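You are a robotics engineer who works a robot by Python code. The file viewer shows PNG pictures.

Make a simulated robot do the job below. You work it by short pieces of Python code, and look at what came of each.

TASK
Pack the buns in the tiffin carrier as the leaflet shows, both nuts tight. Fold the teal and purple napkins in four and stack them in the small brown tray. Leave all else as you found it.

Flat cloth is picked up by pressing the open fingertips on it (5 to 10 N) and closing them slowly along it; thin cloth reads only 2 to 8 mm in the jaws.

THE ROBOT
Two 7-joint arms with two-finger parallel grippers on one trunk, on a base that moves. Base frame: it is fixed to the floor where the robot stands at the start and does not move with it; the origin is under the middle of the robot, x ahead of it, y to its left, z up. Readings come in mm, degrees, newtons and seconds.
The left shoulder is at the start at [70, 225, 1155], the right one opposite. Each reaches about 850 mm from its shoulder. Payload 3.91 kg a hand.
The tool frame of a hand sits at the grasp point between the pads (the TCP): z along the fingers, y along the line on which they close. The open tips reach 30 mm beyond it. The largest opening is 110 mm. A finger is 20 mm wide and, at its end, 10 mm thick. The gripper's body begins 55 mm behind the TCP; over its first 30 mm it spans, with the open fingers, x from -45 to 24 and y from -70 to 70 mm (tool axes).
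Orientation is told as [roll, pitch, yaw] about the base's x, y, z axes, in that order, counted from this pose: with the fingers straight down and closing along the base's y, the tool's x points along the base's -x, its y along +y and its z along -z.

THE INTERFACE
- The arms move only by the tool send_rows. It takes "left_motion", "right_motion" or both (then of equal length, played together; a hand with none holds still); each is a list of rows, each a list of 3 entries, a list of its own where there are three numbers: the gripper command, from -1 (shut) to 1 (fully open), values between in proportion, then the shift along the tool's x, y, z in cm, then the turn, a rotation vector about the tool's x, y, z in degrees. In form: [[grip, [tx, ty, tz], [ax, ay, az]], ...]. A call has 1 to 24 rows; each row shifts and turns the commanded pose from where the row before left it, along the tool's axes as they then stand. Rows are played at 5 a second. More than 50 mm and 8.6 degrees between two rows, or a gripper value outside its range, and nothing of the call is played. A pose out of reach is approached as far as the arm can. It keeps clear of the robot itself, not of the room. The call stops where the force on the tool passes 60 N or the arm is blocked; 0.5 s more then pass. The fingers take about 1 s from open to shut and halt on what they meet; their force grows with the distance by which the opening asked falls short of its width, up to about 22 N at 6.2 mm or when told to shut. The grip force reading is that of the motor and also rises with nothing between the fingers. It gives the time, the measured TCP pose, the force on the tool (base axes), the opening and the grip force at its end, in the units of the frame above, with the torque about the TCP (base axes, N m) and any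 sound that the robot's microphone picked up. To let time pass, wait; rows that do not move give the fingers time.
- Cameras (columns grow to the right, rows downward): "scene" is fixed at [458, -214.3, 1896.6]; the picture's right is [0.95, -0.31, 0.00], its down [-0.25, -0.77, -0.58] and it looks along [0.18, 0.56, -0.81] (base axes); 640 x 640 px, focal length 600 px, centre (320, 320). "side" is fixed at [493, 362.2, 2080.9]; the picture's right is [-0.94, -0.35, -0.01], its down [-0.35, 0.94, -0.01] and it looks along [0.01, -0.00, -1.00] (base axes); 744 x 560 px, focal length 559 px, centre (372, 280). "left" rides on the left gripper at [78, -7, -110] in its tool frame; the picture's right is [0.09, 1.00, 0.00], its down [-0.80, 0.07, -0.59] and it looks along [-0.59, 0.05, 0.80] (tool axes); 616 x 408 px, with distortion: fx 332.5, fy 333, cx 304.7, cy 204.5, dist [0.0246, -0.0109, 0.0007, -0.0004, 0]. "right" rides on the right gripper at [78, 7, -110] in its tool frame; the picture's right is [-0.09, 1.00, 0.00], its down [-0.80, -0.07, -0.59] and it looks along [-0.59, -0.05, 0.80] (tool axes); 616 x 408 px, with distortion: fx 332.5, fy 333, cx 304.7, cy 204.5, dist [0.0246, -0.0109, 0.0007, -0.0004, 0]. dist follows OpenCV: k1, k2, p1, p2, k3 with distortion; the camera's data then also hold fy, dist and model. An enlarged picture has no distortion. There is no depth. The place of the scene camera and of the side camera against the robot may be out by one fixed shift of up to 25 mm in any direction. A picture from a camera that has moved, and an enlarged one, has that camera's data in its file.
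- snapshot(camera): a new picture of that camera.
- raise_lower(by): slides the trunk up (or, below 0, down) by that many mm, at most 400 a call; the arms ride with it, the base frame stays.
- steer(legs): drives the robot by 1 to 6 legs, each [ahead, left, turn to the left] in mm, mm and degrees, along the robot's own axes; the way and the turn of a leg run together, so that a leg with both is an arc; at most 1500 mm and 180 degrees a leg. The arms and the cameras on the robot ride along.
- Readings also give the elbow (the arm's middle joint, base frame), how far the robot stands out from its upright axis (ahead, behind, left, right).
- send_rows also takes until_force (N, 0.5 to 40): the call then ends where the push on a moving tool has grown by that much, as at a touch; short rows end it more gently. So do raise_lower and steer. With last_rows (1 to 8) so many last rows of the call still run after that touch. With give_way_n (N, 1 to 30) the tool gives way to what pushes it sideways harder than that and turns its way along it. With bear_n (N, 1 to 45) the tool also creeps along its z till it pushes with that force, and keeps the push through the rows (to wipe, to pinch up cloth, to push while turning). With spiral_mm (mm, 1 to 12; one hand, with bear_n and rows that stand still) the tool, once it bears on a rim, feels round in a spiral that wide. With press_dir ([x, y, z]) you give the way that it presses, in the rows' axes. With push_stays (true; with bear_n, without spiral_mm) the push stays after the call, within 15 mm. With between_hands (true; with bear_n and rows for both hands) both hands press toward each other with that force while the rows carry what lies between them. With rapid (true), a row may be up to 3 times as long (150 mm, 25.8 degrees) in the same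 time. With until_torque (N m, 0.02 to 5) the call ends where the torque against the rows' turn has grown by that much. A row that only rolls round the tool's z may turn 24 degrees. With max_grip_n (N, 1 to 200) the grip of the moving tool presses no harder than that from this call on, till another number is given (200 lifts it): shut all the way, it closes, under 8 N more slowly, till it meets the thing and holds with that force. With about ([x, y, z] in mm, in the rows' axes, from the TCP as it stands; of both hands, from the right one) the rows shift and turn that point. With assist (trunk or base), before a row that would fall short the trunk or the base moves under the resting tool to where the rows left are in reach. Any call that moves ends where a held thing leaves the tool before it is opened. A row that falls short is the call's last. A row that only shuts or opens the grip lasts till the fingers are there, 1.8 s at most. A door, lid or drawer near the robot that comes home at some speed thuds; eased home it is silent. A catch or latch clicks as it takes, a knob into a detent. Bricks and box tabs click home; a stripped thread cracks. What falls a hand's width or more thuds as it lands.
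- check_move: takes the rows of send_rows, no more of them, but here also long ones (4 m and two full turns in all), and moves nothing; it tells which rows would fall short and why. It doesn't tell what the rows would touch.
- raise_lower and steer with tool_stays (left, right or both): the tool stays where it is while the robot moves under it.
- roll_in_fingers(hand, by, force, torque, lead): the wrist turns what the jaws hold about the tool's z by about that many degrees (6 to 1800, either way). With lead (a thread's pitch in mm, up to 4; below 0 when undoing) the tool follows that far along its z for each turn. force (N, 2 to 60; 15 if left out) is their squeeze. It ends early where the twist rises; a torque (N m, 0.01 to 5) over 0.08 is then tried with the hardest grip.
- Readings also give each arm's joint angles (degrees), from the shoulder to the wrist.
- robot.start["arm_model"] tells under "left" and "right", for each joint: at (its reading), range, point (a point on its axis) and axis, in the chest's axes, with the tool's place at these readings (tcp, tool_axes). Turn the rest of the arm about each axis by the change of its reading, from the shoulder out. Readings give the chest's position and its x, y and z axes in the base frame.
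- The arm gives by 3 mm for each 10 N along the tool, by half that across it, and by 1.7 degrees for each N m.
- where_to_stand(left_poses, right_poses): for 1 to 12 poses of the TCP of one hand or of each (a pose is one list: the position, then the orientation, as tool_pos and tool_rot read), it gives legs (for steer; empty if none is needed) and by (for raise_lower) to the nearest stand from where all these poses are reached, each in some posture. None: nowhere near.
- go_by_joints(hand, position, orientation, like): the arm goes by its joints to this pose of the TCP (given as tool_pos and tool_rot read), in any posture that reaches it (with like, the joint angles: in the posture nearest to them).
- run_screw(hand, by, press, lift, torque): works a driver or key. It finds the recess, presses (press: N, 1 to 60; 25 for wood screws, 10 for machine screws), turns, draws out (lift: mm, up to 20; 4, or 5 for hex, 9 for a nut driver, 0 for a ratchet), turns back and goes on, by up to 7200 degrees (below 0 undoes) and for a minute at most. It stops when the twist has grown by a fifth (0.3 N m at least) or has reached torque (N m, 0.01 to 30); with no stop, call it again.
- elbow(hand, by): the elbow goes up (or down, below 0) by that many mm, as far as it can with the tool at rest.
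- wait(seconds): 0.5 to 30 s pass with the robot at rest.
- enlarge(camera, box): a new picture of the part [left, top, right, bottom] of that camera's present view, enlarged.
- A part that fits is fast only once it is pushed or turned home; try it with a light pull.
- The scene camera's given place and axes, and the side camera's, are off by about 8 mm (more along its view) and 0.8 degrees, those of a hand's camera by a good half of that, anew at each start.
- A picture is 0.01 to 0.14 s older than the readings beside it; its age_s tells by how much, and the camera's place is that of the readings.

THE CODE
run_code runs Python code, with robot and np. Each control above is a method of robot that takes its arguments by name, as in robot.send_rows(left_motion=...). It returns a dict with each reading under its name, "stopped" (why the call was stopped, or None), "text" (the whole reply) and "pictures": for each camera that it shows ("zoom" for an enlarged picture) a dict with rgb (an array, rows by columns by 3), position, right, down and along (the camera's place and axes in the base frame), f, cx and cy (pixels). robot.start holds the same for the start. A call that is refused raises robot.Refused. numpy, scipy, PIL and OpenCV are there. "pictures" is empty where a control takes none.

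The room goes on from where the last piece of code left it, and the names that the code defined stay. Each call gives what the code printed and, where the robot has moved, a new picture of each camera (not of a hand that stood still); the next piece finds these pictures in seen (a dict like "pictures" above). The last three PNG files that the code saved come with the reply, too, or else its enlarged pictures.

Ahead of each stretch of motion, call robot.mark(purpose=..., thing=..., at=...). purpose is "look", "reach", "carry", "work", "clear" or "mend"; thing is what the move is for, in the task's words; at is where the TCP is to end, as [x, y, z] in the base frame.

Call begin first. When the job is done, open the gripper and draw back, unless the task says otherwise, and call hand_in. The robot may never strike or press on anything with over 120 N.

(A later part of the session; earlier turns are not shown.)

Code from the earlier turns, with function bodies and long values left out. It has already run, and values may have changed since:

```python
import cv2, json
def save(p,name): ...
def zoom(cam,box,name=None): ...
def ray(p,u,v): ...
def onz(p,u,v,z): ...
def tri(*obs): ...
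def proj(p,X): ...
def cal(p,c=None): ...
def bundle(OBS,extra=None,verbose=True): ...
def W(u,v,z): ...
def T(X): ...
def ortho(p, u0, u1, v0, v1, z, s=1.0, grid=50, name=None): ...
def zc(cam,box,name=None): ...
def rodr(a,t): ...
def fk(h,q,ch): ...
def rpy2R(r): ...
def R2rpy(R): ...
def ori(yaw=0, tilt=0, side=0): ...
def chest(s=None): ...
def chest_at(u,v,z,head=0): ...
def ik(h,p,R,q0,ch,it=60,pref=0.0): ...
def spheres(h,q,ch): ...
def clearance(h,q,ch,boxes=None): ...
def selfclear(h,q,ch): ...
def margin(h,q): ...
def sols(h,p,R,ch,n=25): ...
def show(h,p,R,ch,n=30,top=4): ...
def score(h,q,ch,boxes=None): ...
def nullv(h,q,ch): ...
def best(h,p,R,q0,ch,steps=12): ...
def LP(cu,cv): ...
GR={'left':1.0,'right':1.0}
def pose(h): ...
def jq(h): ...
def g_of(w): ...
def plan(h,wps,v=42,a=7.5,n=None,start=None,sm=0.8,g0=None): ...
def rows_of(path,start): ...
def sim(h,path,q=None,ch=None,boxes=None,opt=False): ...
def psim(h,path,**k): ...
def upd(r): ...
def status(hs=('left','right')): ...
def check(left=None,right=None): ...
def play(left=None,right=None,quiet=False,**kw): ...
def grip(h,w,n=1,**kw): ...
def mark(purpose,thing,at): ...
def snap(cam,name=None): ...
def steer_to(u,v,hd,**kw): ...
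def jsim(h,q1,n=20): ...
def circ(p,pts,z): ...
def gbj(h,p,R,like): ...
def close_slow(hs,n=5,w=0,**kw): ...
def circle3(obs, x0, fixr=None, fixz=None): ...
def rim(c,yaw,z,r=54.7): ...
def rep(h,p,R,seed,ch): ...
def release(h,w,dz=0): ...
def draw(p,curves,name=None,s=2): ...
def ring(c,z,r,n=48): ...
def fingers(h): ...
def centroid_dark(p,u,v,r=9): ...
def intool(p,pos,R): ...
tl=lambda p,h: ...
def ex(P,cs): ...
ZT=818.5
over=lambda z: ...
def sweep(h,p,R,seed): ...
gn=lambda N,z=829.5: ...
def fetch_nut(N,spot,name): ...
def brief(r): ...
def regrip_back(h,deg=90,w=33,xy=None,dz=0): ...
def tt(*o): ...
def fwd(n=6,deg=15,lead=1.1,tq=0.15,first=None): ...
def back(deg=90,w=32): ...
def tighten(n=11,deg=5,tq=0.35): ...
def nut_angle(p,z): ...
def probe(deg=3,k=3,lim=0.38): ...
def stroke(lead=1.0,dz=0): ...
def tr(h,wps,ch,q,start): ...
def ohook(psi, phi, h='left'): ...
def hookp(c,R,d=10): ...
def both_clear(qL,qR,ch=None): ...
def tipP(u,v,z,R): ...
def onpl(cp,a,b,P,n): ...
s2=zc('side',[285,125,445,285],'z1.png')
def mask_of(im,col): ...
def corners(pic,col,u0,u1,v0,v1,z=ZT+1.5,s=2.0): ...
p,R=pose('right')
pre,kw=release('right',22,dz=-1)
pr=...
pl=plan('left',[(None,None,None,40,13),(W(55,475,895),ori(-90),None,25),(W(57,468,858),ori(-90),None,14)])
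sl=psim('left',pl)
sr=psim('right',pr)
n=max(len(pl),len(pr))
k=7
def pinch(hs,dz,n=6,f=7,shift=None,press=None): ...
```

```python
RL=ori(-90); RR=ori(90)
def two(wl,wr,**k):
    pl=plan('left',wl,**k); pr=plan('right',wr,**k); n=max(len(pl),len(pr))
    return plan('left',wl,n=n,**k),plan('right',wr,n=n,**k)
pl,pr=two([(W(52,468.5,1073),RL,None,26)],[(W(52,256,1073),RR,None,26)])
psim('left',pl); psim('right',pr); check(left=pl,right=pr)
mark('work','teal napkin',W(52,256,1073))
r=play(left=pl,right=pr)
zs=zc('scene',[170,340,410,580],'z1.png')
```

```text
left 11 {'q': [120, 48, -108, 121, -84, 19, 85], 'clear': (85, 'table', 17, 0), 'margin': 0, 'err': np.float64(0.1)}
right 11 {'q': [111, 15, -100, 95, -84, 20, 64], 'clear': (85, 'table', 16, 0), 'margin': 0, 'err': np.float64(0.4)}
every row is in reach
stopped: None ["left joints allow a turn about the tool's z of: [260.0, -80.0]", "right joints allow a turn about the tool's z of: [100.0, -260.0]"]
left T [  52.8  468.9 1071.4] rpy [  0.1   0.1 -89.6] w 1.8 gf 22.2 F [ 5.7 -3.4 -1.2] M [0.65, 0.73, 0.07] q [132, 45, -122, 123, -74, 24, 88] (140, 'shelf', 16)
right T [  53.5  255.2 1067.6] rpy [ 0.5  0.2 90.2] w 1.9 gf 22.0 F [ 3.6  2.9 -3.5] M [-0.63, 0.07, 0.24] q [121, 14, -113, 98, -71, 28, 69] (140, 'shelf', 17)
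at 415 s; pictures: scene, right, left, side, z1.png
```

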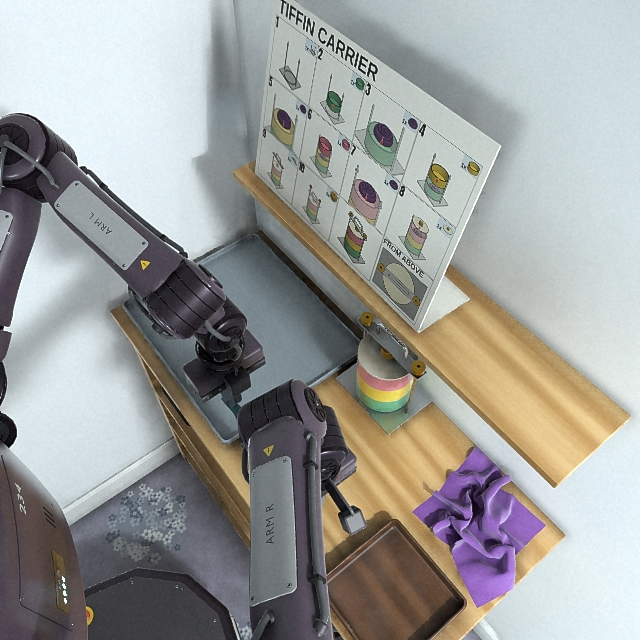

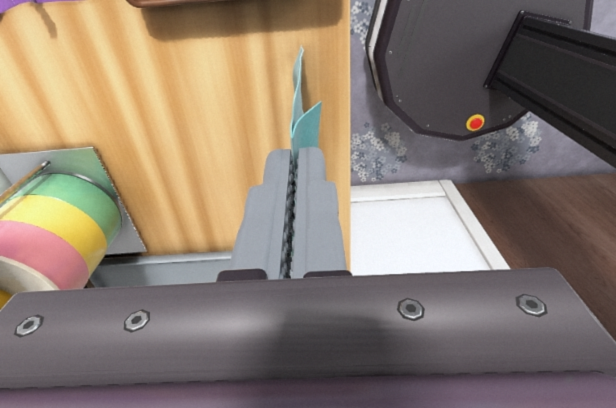

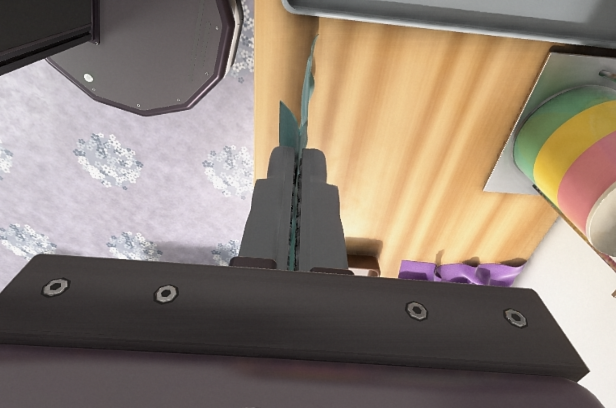

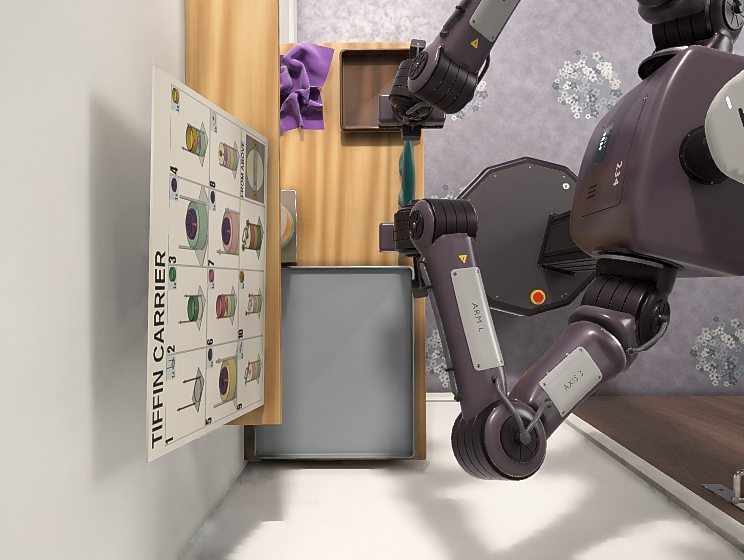

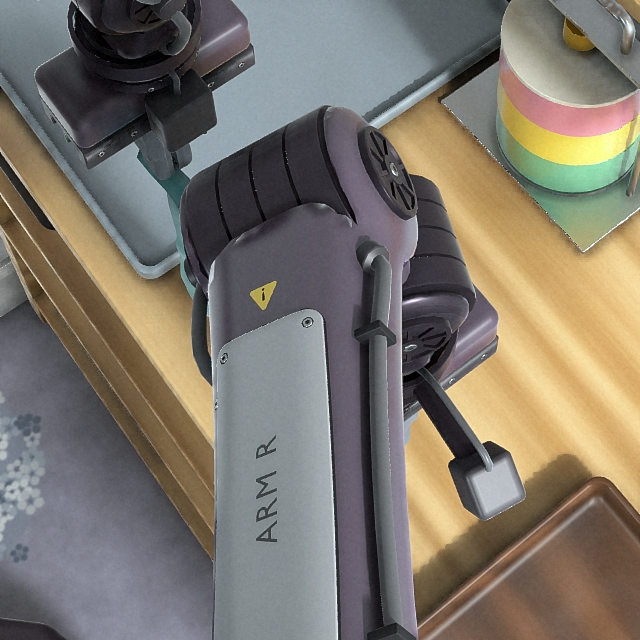

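```python
pL=snap('left'); pR=snap('right')
print([T(onz(cal(pL),317,35,z)) for z in (820,832)],[T(onz(cal(pR),301,46,z)) for z in (820,832)])
def Z(h): return 851+h
def layw(v,R): return [(W(62,v,Z(203)),R,None,12),(W(190,v,Z(86)),R,None,20),(W(122,v,Z(22)),R,None,16)]
pl,pr=two(layw(468.5,RL),layw(256,RR))
psim('left',pl); psim('right',pr); check(left=pl,right=pr)
mark('work','teal napkin',W(110,256,863))
r=play(left=pl,right=pr)
s2=zc('side',[285,125,445,285]); im=ortho(s2,-20,320,200,540,ZT+3,2.4,name='o1.png')
```

```text
[array([ 63.6, 488.1, 820. ]), array([ 63.1, 490.1, 832. ])] [array([ 51.8, 246.8, 820. ]), array([ 51.5, 244.6, 832. ])]
left 19 {'q': [104, 35, -133, 99, -54, 6, 76], 'clear': (36, 'shelf', 10, 11), 'margin': 10, 'err': np.float64(0.5)}
right 19 {'q': [97, -1, -127, 71, -56, 18, 60], 'clear': (40, 'shelf', 13, 10), 'margin': 13, 'err': np.float64(0.4)}
every row is in reach
stopped: None ["left joints allow a turn about the tool's z of: [250.0, -100.0]", "right joints allow a turn about the tool's z of: [130.0, -250.0]"]
left T [121.4 467.9 872.4] rpy [  0.    0.  -90.1] w 1.8 gf 22.1 F [ 3.6 -2.4  0.1] M [0.61, 0.37, 0.06] q [100, 38, -126, 100, -60, 3, 74] (88, 'shelf', 10)
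right T [122.2 256.3 873.3] rpy [-0.3 -0.3 90. ] w 1.9 gf 22.1 F [ 2.3  2.4 -3.1] M [-0.55, 0.13, 0.33] q [96, 2, -123, 72, -59, 15, 59] (102, 'table', 16)
at 420 s; pictures: scene, right, left, side, o1.png
```

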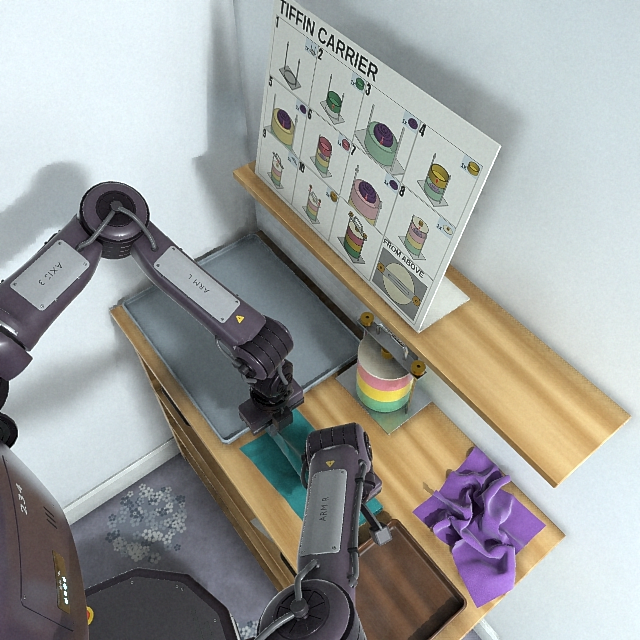

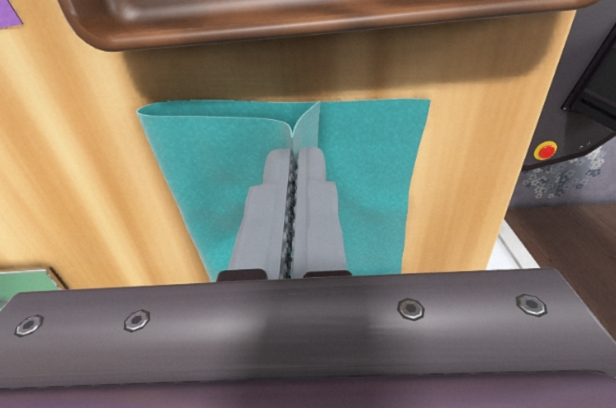

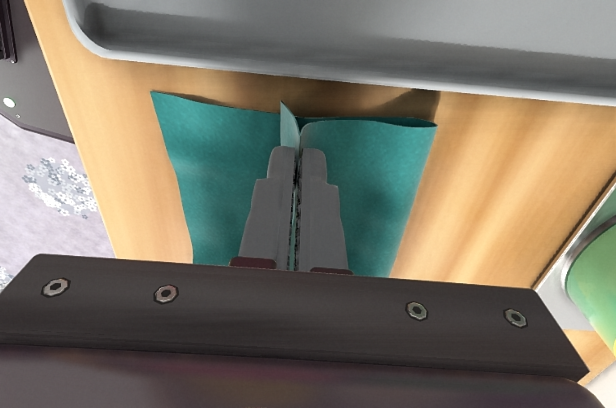

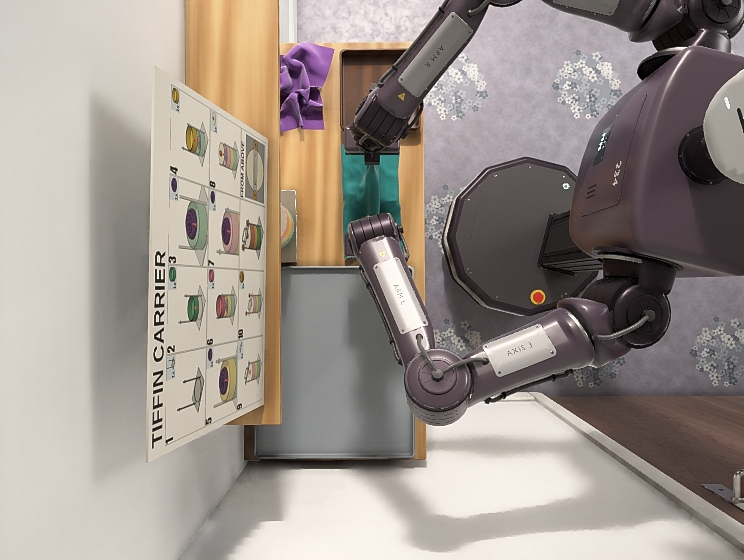

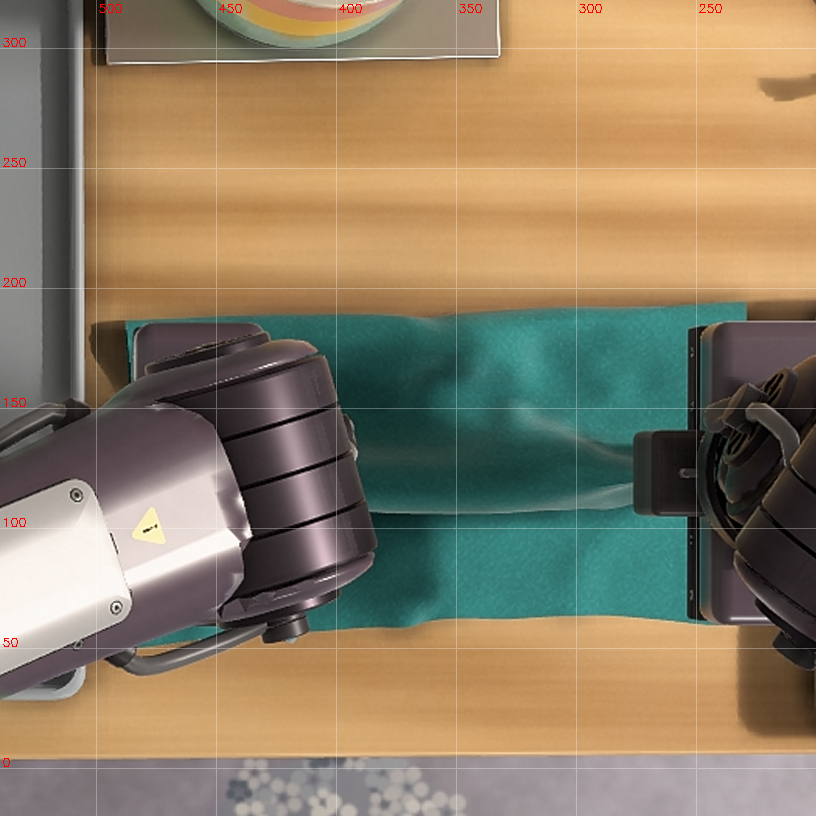

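```python
pL=snap('left'); pR=snap('right')
print('low L',T(onz(cal(pL),151,91,ZT+2)),'low R',T(onz(cal(pR),429,99,ZT+2)))
print('held L',[T(onz(cal(pL),281,101,z)) for z in (828,834)],'held R',[T(onz(cal(pR),319,102,z)) for z in (828,834)])
print('roll L',[T(onz(cal(pL),437,125,z)) for z in (823,827)],'roll R',[T(onz(cal(pR),137,112,z)) for z in (823,827)])
a=ortho(pL,30,210,420,520,ZT+2,4,grid=10); b=ortho(pR,30,210,210,310,ZT+2,4,grid=10); save(np.hstack([a,b]),'o1.png')
```

```text
low L [ 49.7 488.8 820.5] low R [ 59.9 238.1 820.5]
held L [array([110.7, 492.8, 828. ]), array([111. , 494.9, 834. ])] held R [array([110.3, 233.1, 828. ]), array([110.3, 231. , 834. ])]
roll L [array([186.7, 486.4, 823. ]), array([184.9, 488. , 827. ])] roll R [array([195.1, 233.7, 823. ]), array([192.8, 232.3, 827. ])]
at 420 s; pictures: o1.png
```

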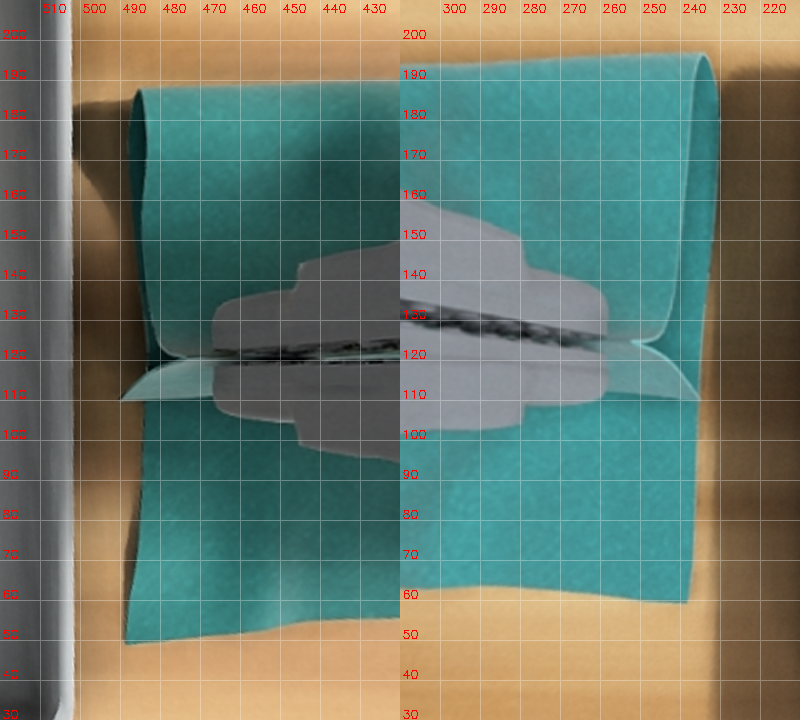

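```python
def downw(u,v,R): return [(W(u-3,v,Z(20)),R,None,10),(W(u,v,Z(0)),R,None,8)]
pl,pr=two(downw(101,468,RL),downw(111,257,RR),sm=0.6)
mark('work','teal napkin',W(111,257,851))
r=play(left=pl,right=pr)
```

```text
stopped: None ["left joints allow a turn about the tool's z of: [250.0, -100.0]", "right joints allow a turn about the tool's z of: [130.0, -250.0]"]
left T [100.7 468.1 852.4] rpy [  0.1   0.1 -90.1] w 1.8 gf 21.9 F [ 4.4 -1.7  1.3] M [0.48, 0.42, 0.22] q [96, 40, -124, 102, -60, -2, 75] (81, 'table', 17)
right T [110.7 257.3 851.8] rpy [ 0.   0.1 90. ] w 1.9 gf 22.1 F [ 2.6  2.4 -4. ] M [-0.45, -0.07, 0.33] q [94, 2, -124, 72, -58, 13, 59] (80, 'table', 16)
at 422 s; pictures: scene, right, left, side
```

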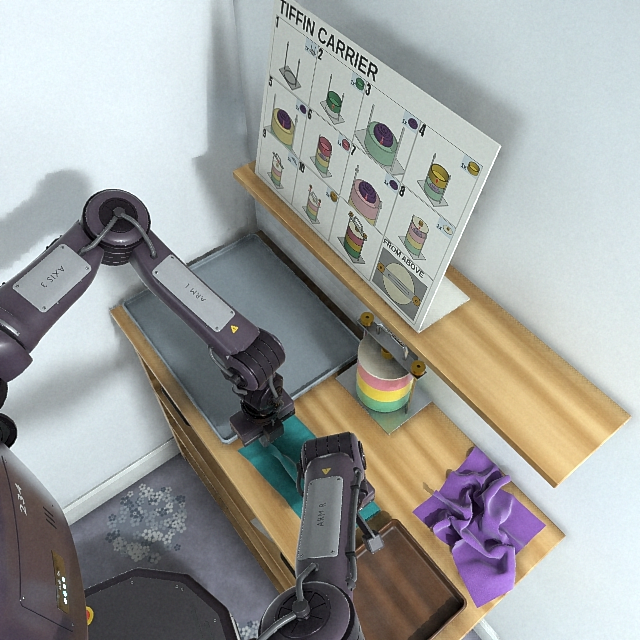

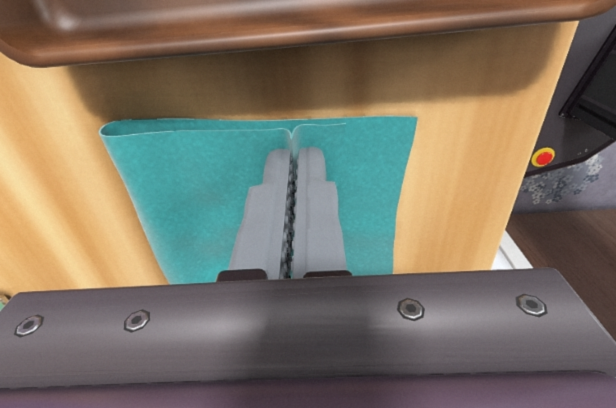

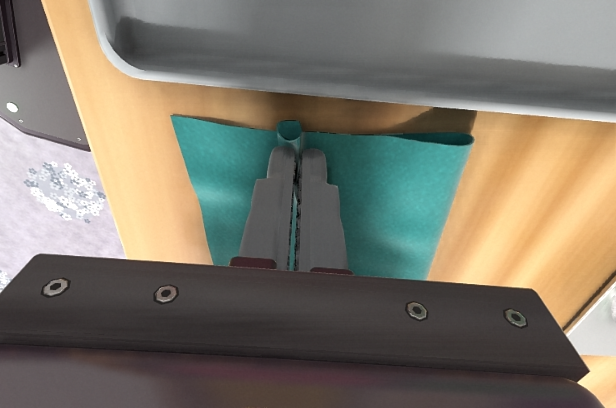

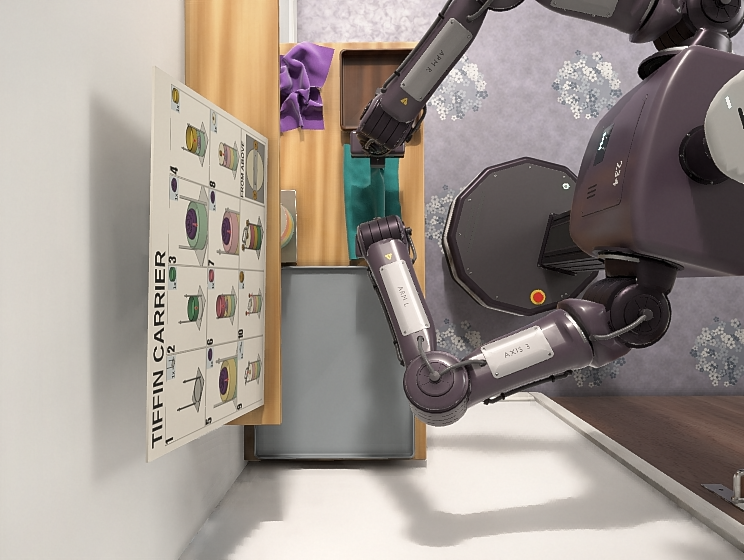

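```python
a=zc('left',[240,95,350,180],'z1.png'); b=zc('right',[255,100,365,185],'z2.png'); s2=zc('side',[325,130,425,275],'z3.png')
```

```text
at 422 s; pictures: z1.png, z2.png, z3.png
```

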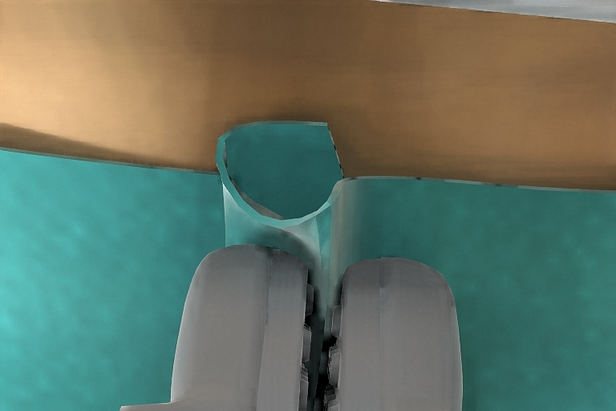

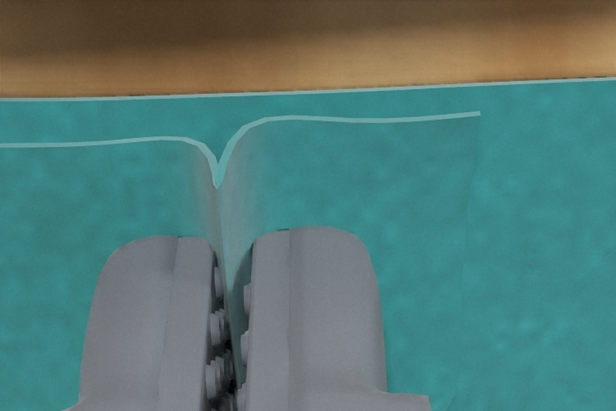

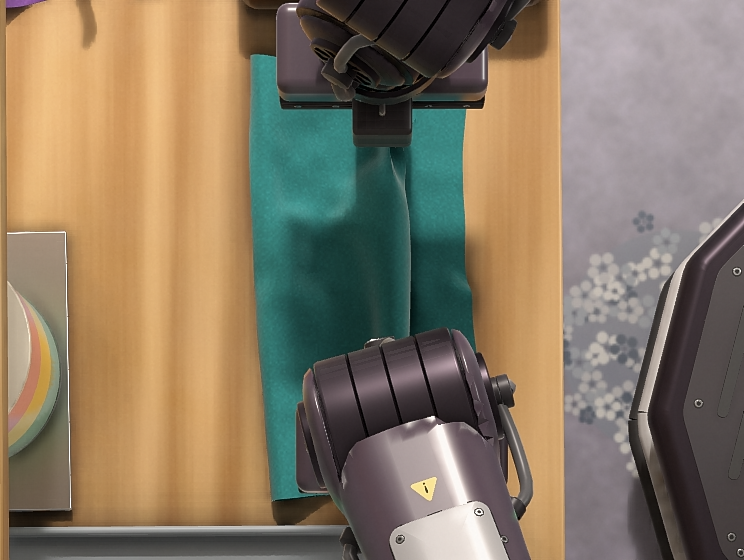

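```python
def upw(u,v,R): return [(W(u-2,v,Z(30)),R,None,12),(W(u-12,v,Z(32)),R,None,10)]
pl,pr=two(upw(101,468,RL),upw(111,257,RR),sm=0.5)
mark('mend','teal napkin hem',W(111,257,851))
r=play(left=pl,right=pr)
a=zc('left',[220,70,370,180],'z1.png'); b=zc('right',[235,70,385,180],'z2.png'); s2=zc('side',[325,130,425,275],'z3.png')
```

```text
stopped: None ["left joints allow a turn about the tool's z of: [260.0, -100.0]", "right joints allow a turn about the tool's z of: [120.0, -250.0]"]
left T [ 89.3 467.5 881.6] rpy [  0.    0.  -90.1] w 1.8 gf 21.6 F [ 5.6 -1.8 -0.1] M [0.55, 0.72, 0.13] q [99, 42, -122, 107, -63, -1, 77] (110, 'table', 17)
right T [ 99.1 257.2 882.5] rpy [ 0.1  0.1 90. ] w 1.9 gf 21.5 F [ 3.1  2.3 -3.3] M [-0.23, 0.21, 0.16] q [97, 5, -122, 79, -61, 12, 61] (111, 'table', 16)
at 424 s; pictures: scene, right, left, side, z1.png, z2.png, z3.png
```

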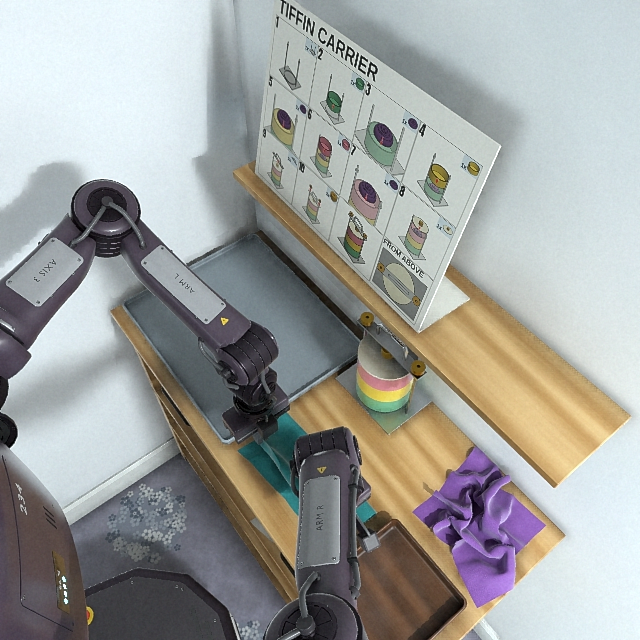

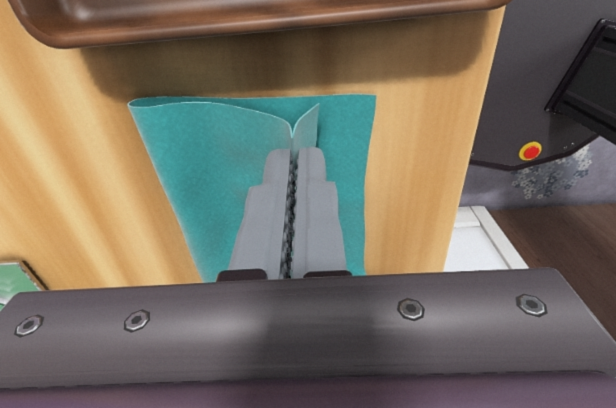

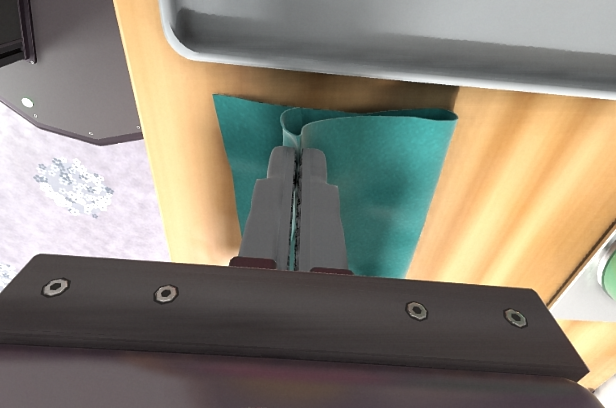

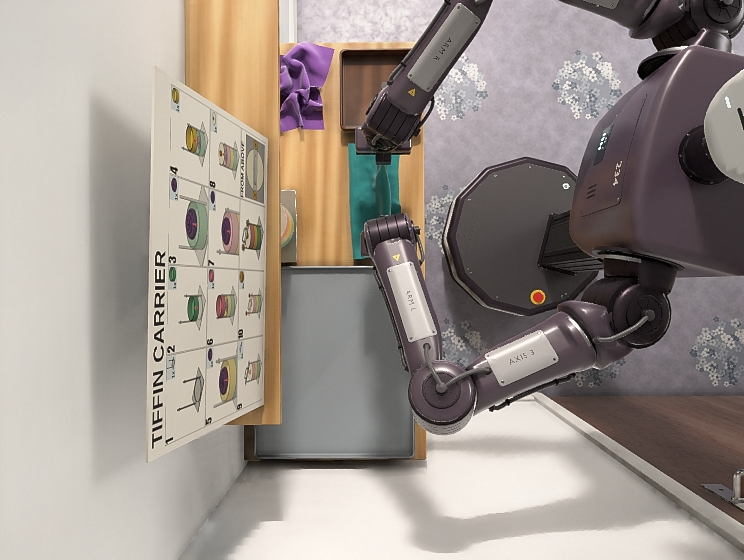

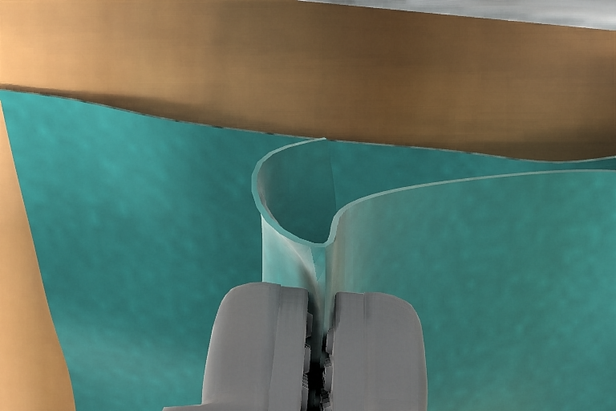

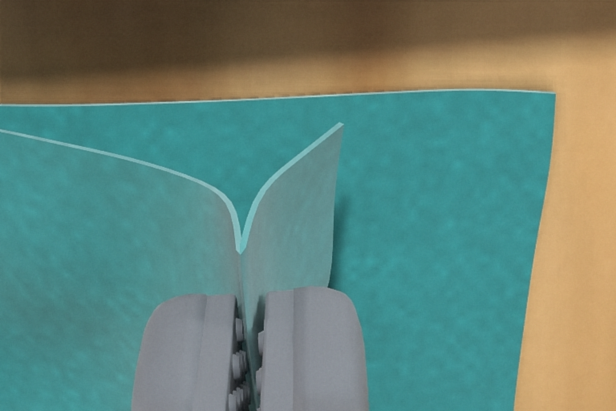

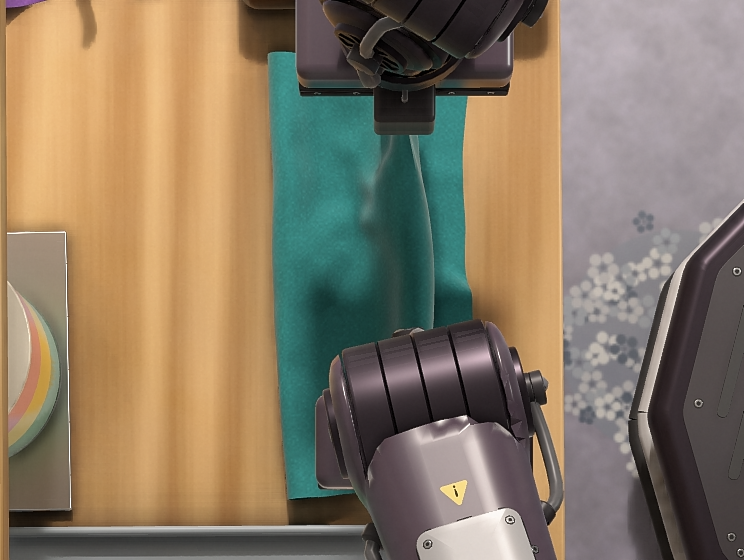

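```python
pl,pr=two([(W(95,468,Z(48)),RL,None,10)],[(W(104,257,Z(44)),RR,None,10)],sm=0.5)
r=play(left=pl,right=pr)
a=zc('left',[220,70,370,180],'z1.png'); s2=zc('side',[325,130,425,275],'z3.png')
```

```text
stopped: None ["left joints allow a turn about the tool's z of: [260.0, -100.0]", "right joints allow a turn about the tool's z of: [120.0, -250.0]"]
left T [ 94.8 469.  898.9] rpy [ -0.1  -0.1 -89.8] w 1.8 gf 22.0 F [ 4.8 -2.7 -0.8] M [0.62, 0.51, 0.1] q [101, 43, -121, 107, -65, 1, 77] (105, 'shelf', 10)
right T [104.3 257.1 895. ] rpy [ 0.1  0.1 90. ] w 1.9 gf 21.8 F [ 2.3  3.2 -4.9] M [-0.57, -0.05, 0.06] q [99, 4, -122, 79, -61, 14, 62] (115, 'shelf', 12)
at 425 s; pictures: scene, right, left, side, z1.png, z3.png
```

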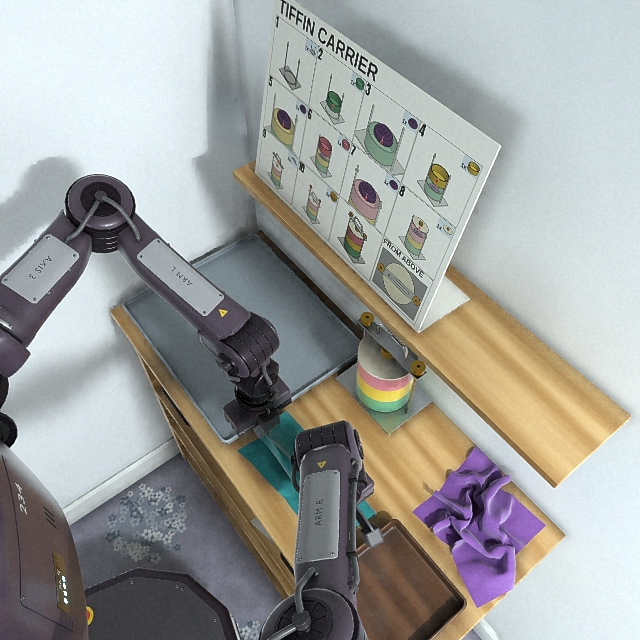

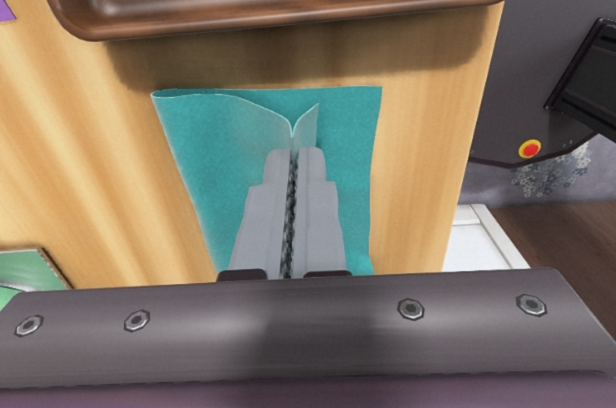

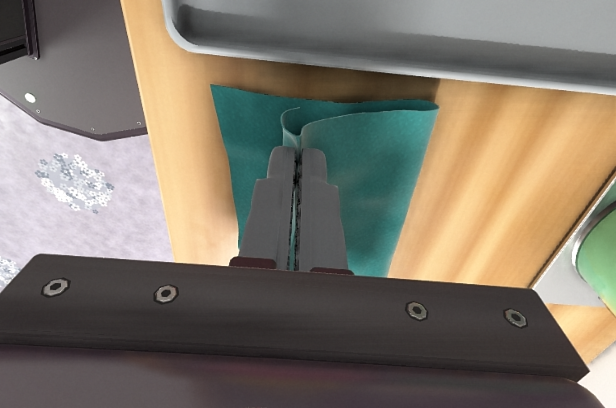

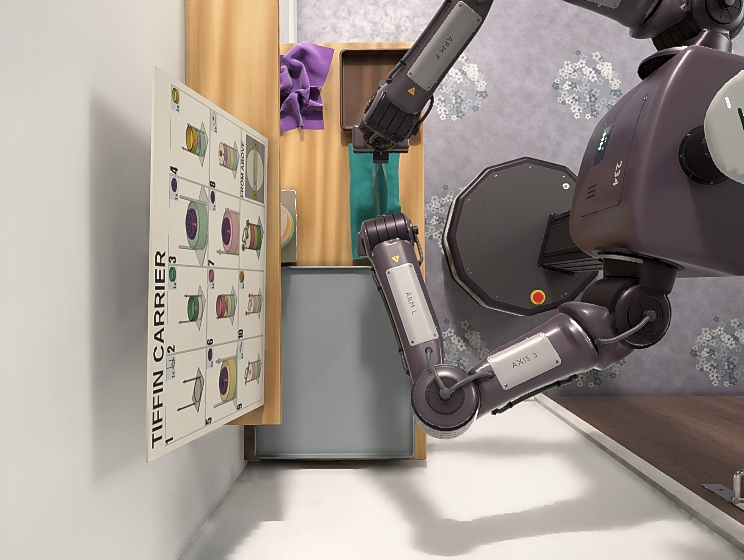

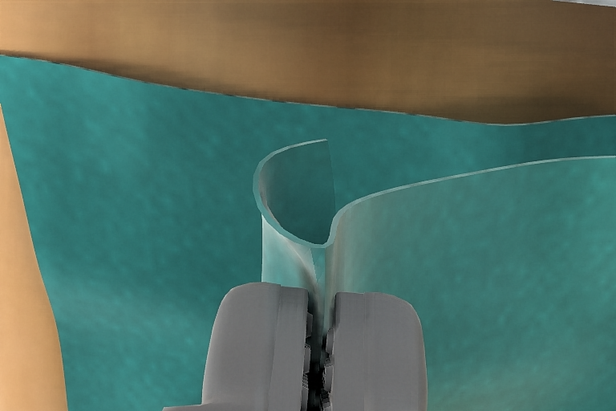

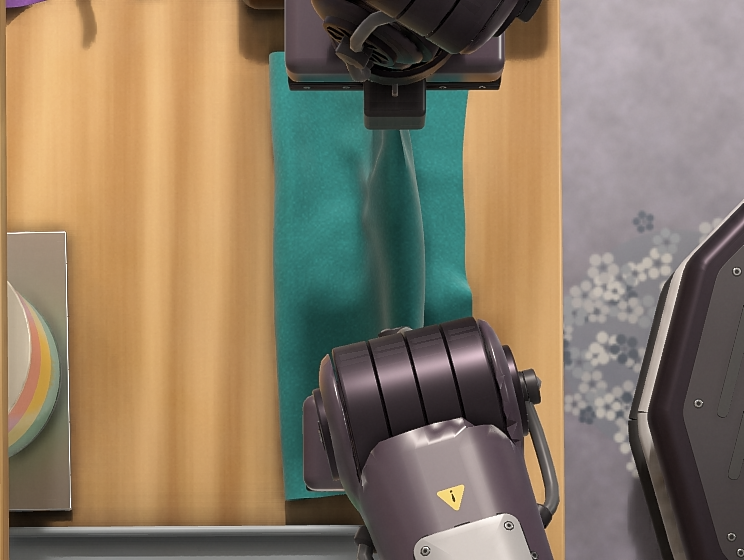

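```python
pl,pr=two([(W(88,466,Z(26)),RL,None,10),(W(101,465,Z(10)),RL,None,6)],[(W(101,259,Z(28)),RR,None,10),(W(111,259.5,Z(8)),RR,None,6)],sm=0.5)
r=play(left=pl,right=pr)
a=zc('left',[220,70,370,180],'z1.png'); b=zc('right',[235,70,385,180],'z2.png'); s2=zc('side',[325,130,425,275],'z3.png')
```

```text
stopped: None ["left joints allow a turn about the tool's z of: [250.0, -100.0]", "right joints allow a turn about the tool's z of: [130.0, -250.0]"]
left T [100.9 464.3 861.4] rpy [ -0.1  -0.1 -89.8] w 1.8 gf 21.8 F [ 3.1 -2.6 -1.1] M [0.53, 0.27, 0.16] q [96, 40, -123, 102, -61, -2, 75] (91, 'table', 17)
right T [110.9 259.7 859.8] rpy [-0.2 -0.2 90. ] w 1.9 gf 21.7 F [ 0.6  2.4 -0.4] M [-0.57, -0.26, 0.33] q [94, 2, -124, 73, -58, 13, 60] (88, 'table', 16)
at 427 s; pictures: scene, right, left, side, z1.png, z2.png, z3.png
```

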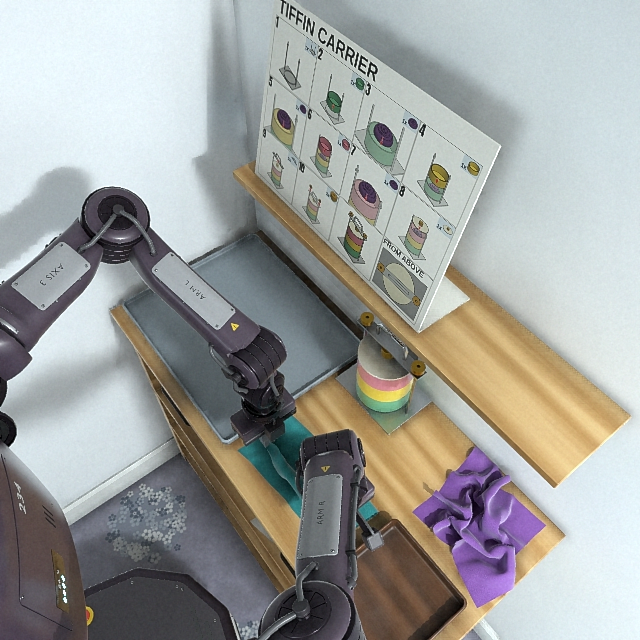

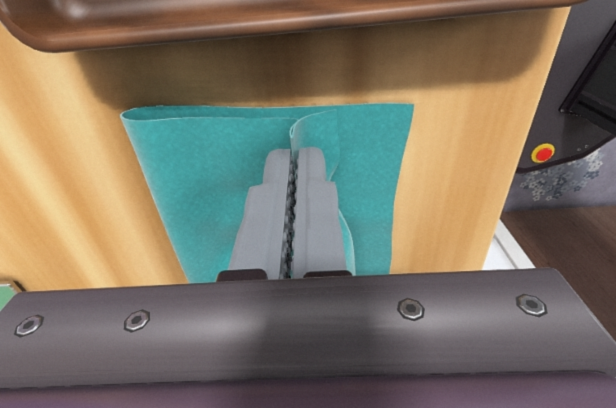

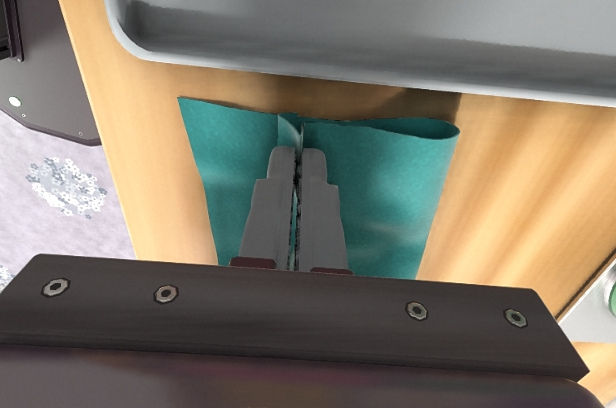

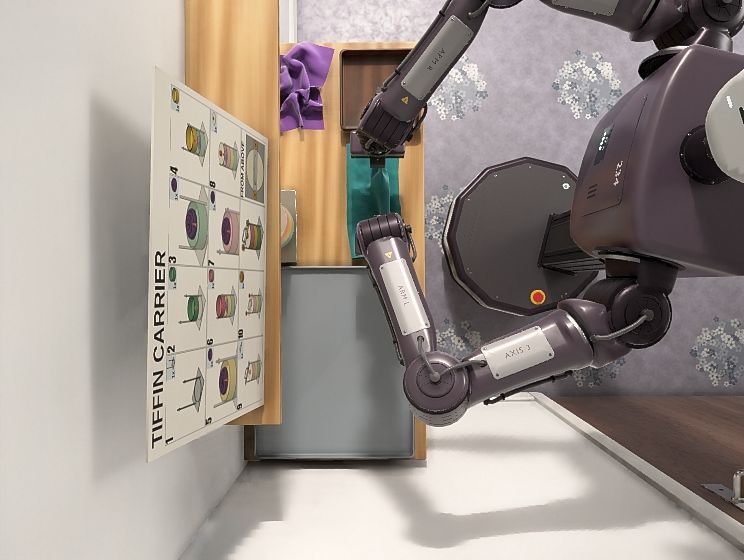

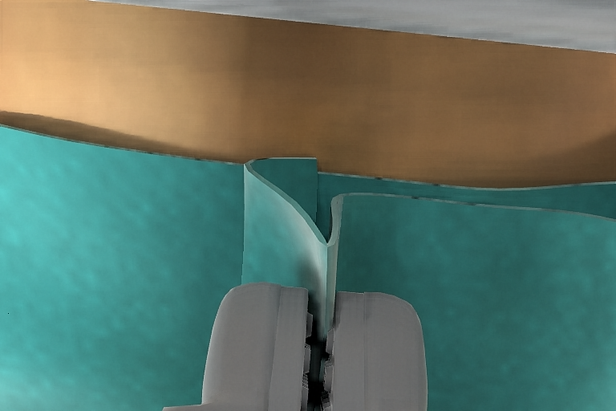

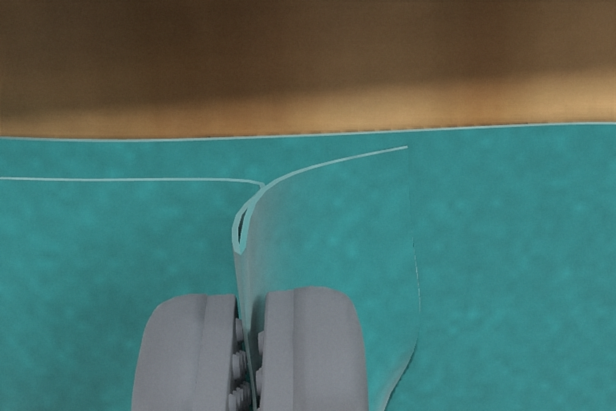

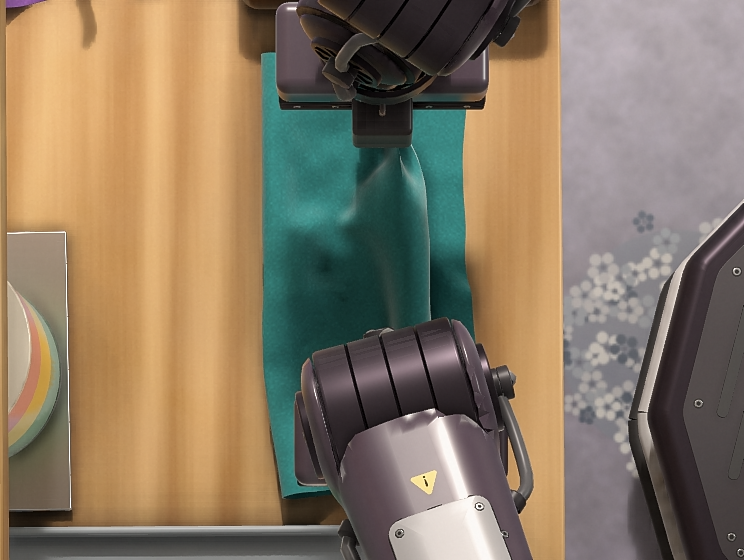

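```python
pl,pr=two([(W(136,468,Z(9)),RL,None,7)],[(W(141,257,Z(8)),RR,None,7)],sm=0.5)
r=play(left=pl,right=pr)
a=zc('left',[200,70,370,180],'z1.png'); s1=zc('scene',[230,400,390,560],'z2.png'); s2=zc('side',[325,130,425,275],'z3.png')
```

```text
stopped: None ["left joints allow a turn about the tool's z of: [250.0, -110.0]", "right joints allow a turn about the tool's z of: [140.0, -240.0]"]
left T [136.5 468.1 859.7] rpy [ -0.2  -0.1 -89.8] w 1.8 gf 22.3 F [ 2.2 -2.  -0.2] M [0.41, 0.2, 0.15] q [95, 38, -122, 94, -60, 2, 70] (77, 'shelf', 10)
right T [140.8 256.9 858.2] rpy [ 0.  -0.2 90. ] w 1.9 gf 21.6 F [ 0.6  1.3 -4.5] M [-0.61, -0.15, 0.36] q [93, -2, -125, 63, -58, 18, 55] (87, 'table', 16)
at 429 s; pictures: scene, right, left, side, z1.png, z2.png, z3.png
```

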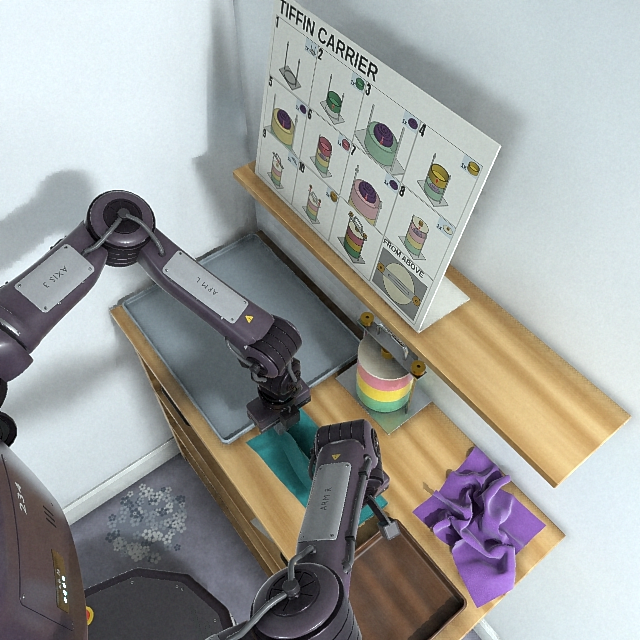

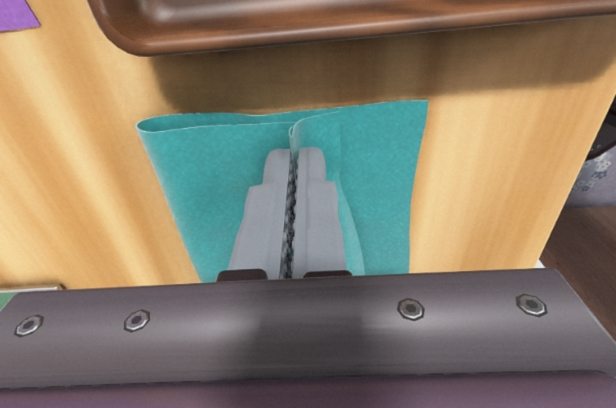

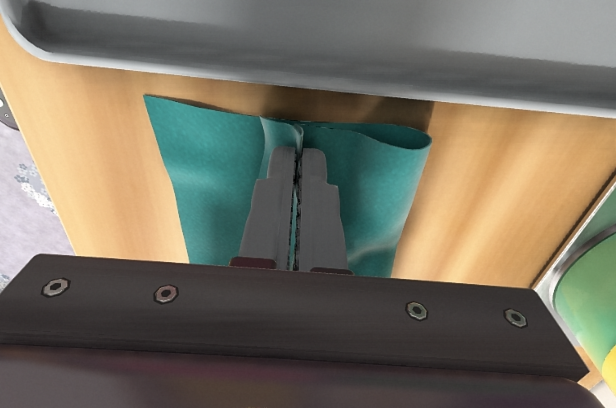

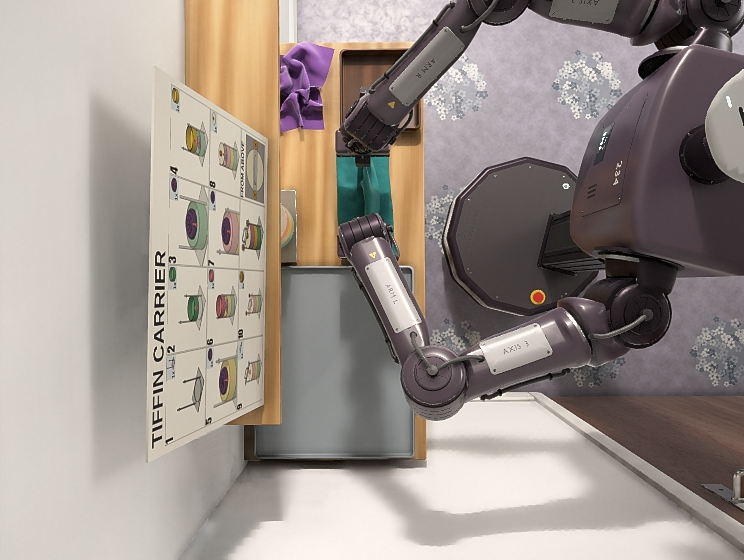

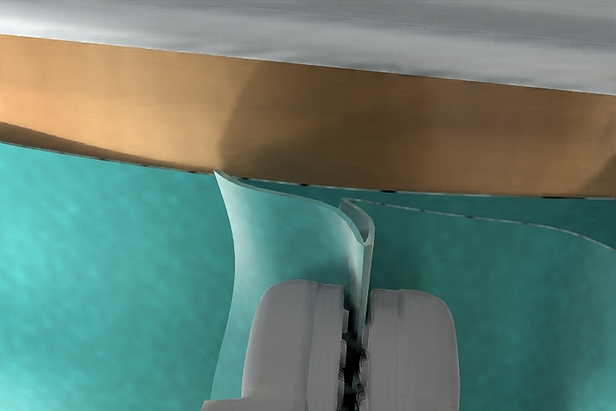

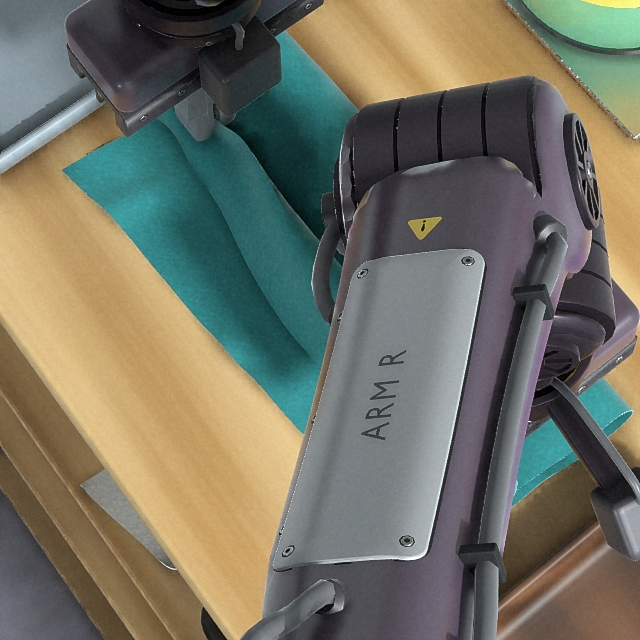

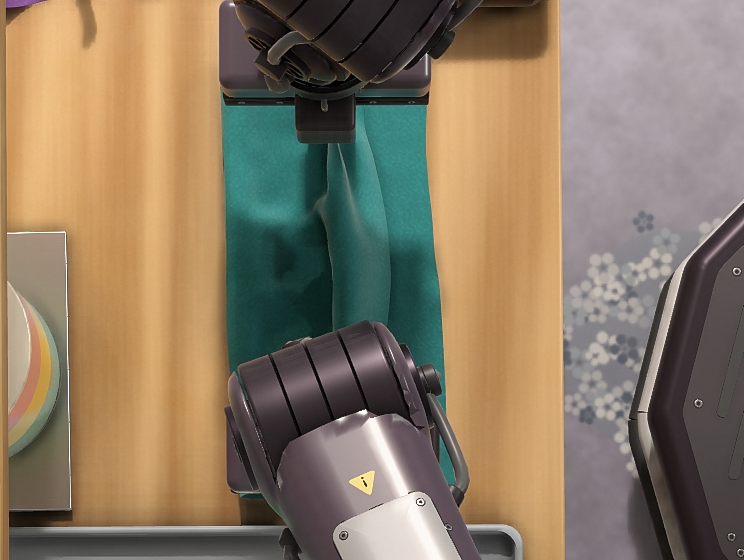

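```python
pL=snap('left'); pR=snap('right')
lL=T(onz(cal(pL),145,94,ZT+2)); lR=T(onz(cal(pR),428,100,ZT+2)); print(lL,lR)
def backw(u0,u,v,R): return [(W(u0-6,v,Z(42)),R,None,12),(W(u-15,v,Z(44)),R,None,12),(W(u-12,v,Z(30)),R,None,10),(W(u,v,Z(7)),R,None,7)]
uL=lL[0]+51; uR=lR[0]+50
pl,pr=two(backw(136,uL,468,RL),backw(141,uR,257,RR),sm=0.5)
mark('work','teal napkin',W(uR,257,851))
r=play(left=pl,right=pr)
a=zc('left',[200,70,370,180],'z1.png'); s1=zc('scene',[230,400,390,560],'z2.png'); s2=zc('side',[325,130,425,275],'z3.png')
```

```text
[ 67.2 491.8 820.5] [ 83.6 233.4 820.5]
stopped: None ["left joints allow a turn about the tool's z of: [250.0, -110.0]", "right joints allow a turn about the tool's z of: [130.0, -240.0]"]
left T [118.2 467.2 859.7] rpy [  0.2   0.3 -90.3] w 1.8 gf 21.4 F [ 3.1 -3.6  1.9] M [0.49, 0.23, 0.23] q [96, 39, -123, 98, -61, 0, 73] (89, 'table', 17)
right T [133.4 256.6 858. ] rpy [ 0.3  0.2 90. ] w 1.9 gf 22.3 F [ 2.1  2.8 -4. ] M [-0.59, 0.1, 0.28] q [93, -1, -124, 65, -60, 16, 56] (86, 'table', 17)
at 432 s; pictures: scene, right, left, side, z1.png, z2.png, z3.png
```

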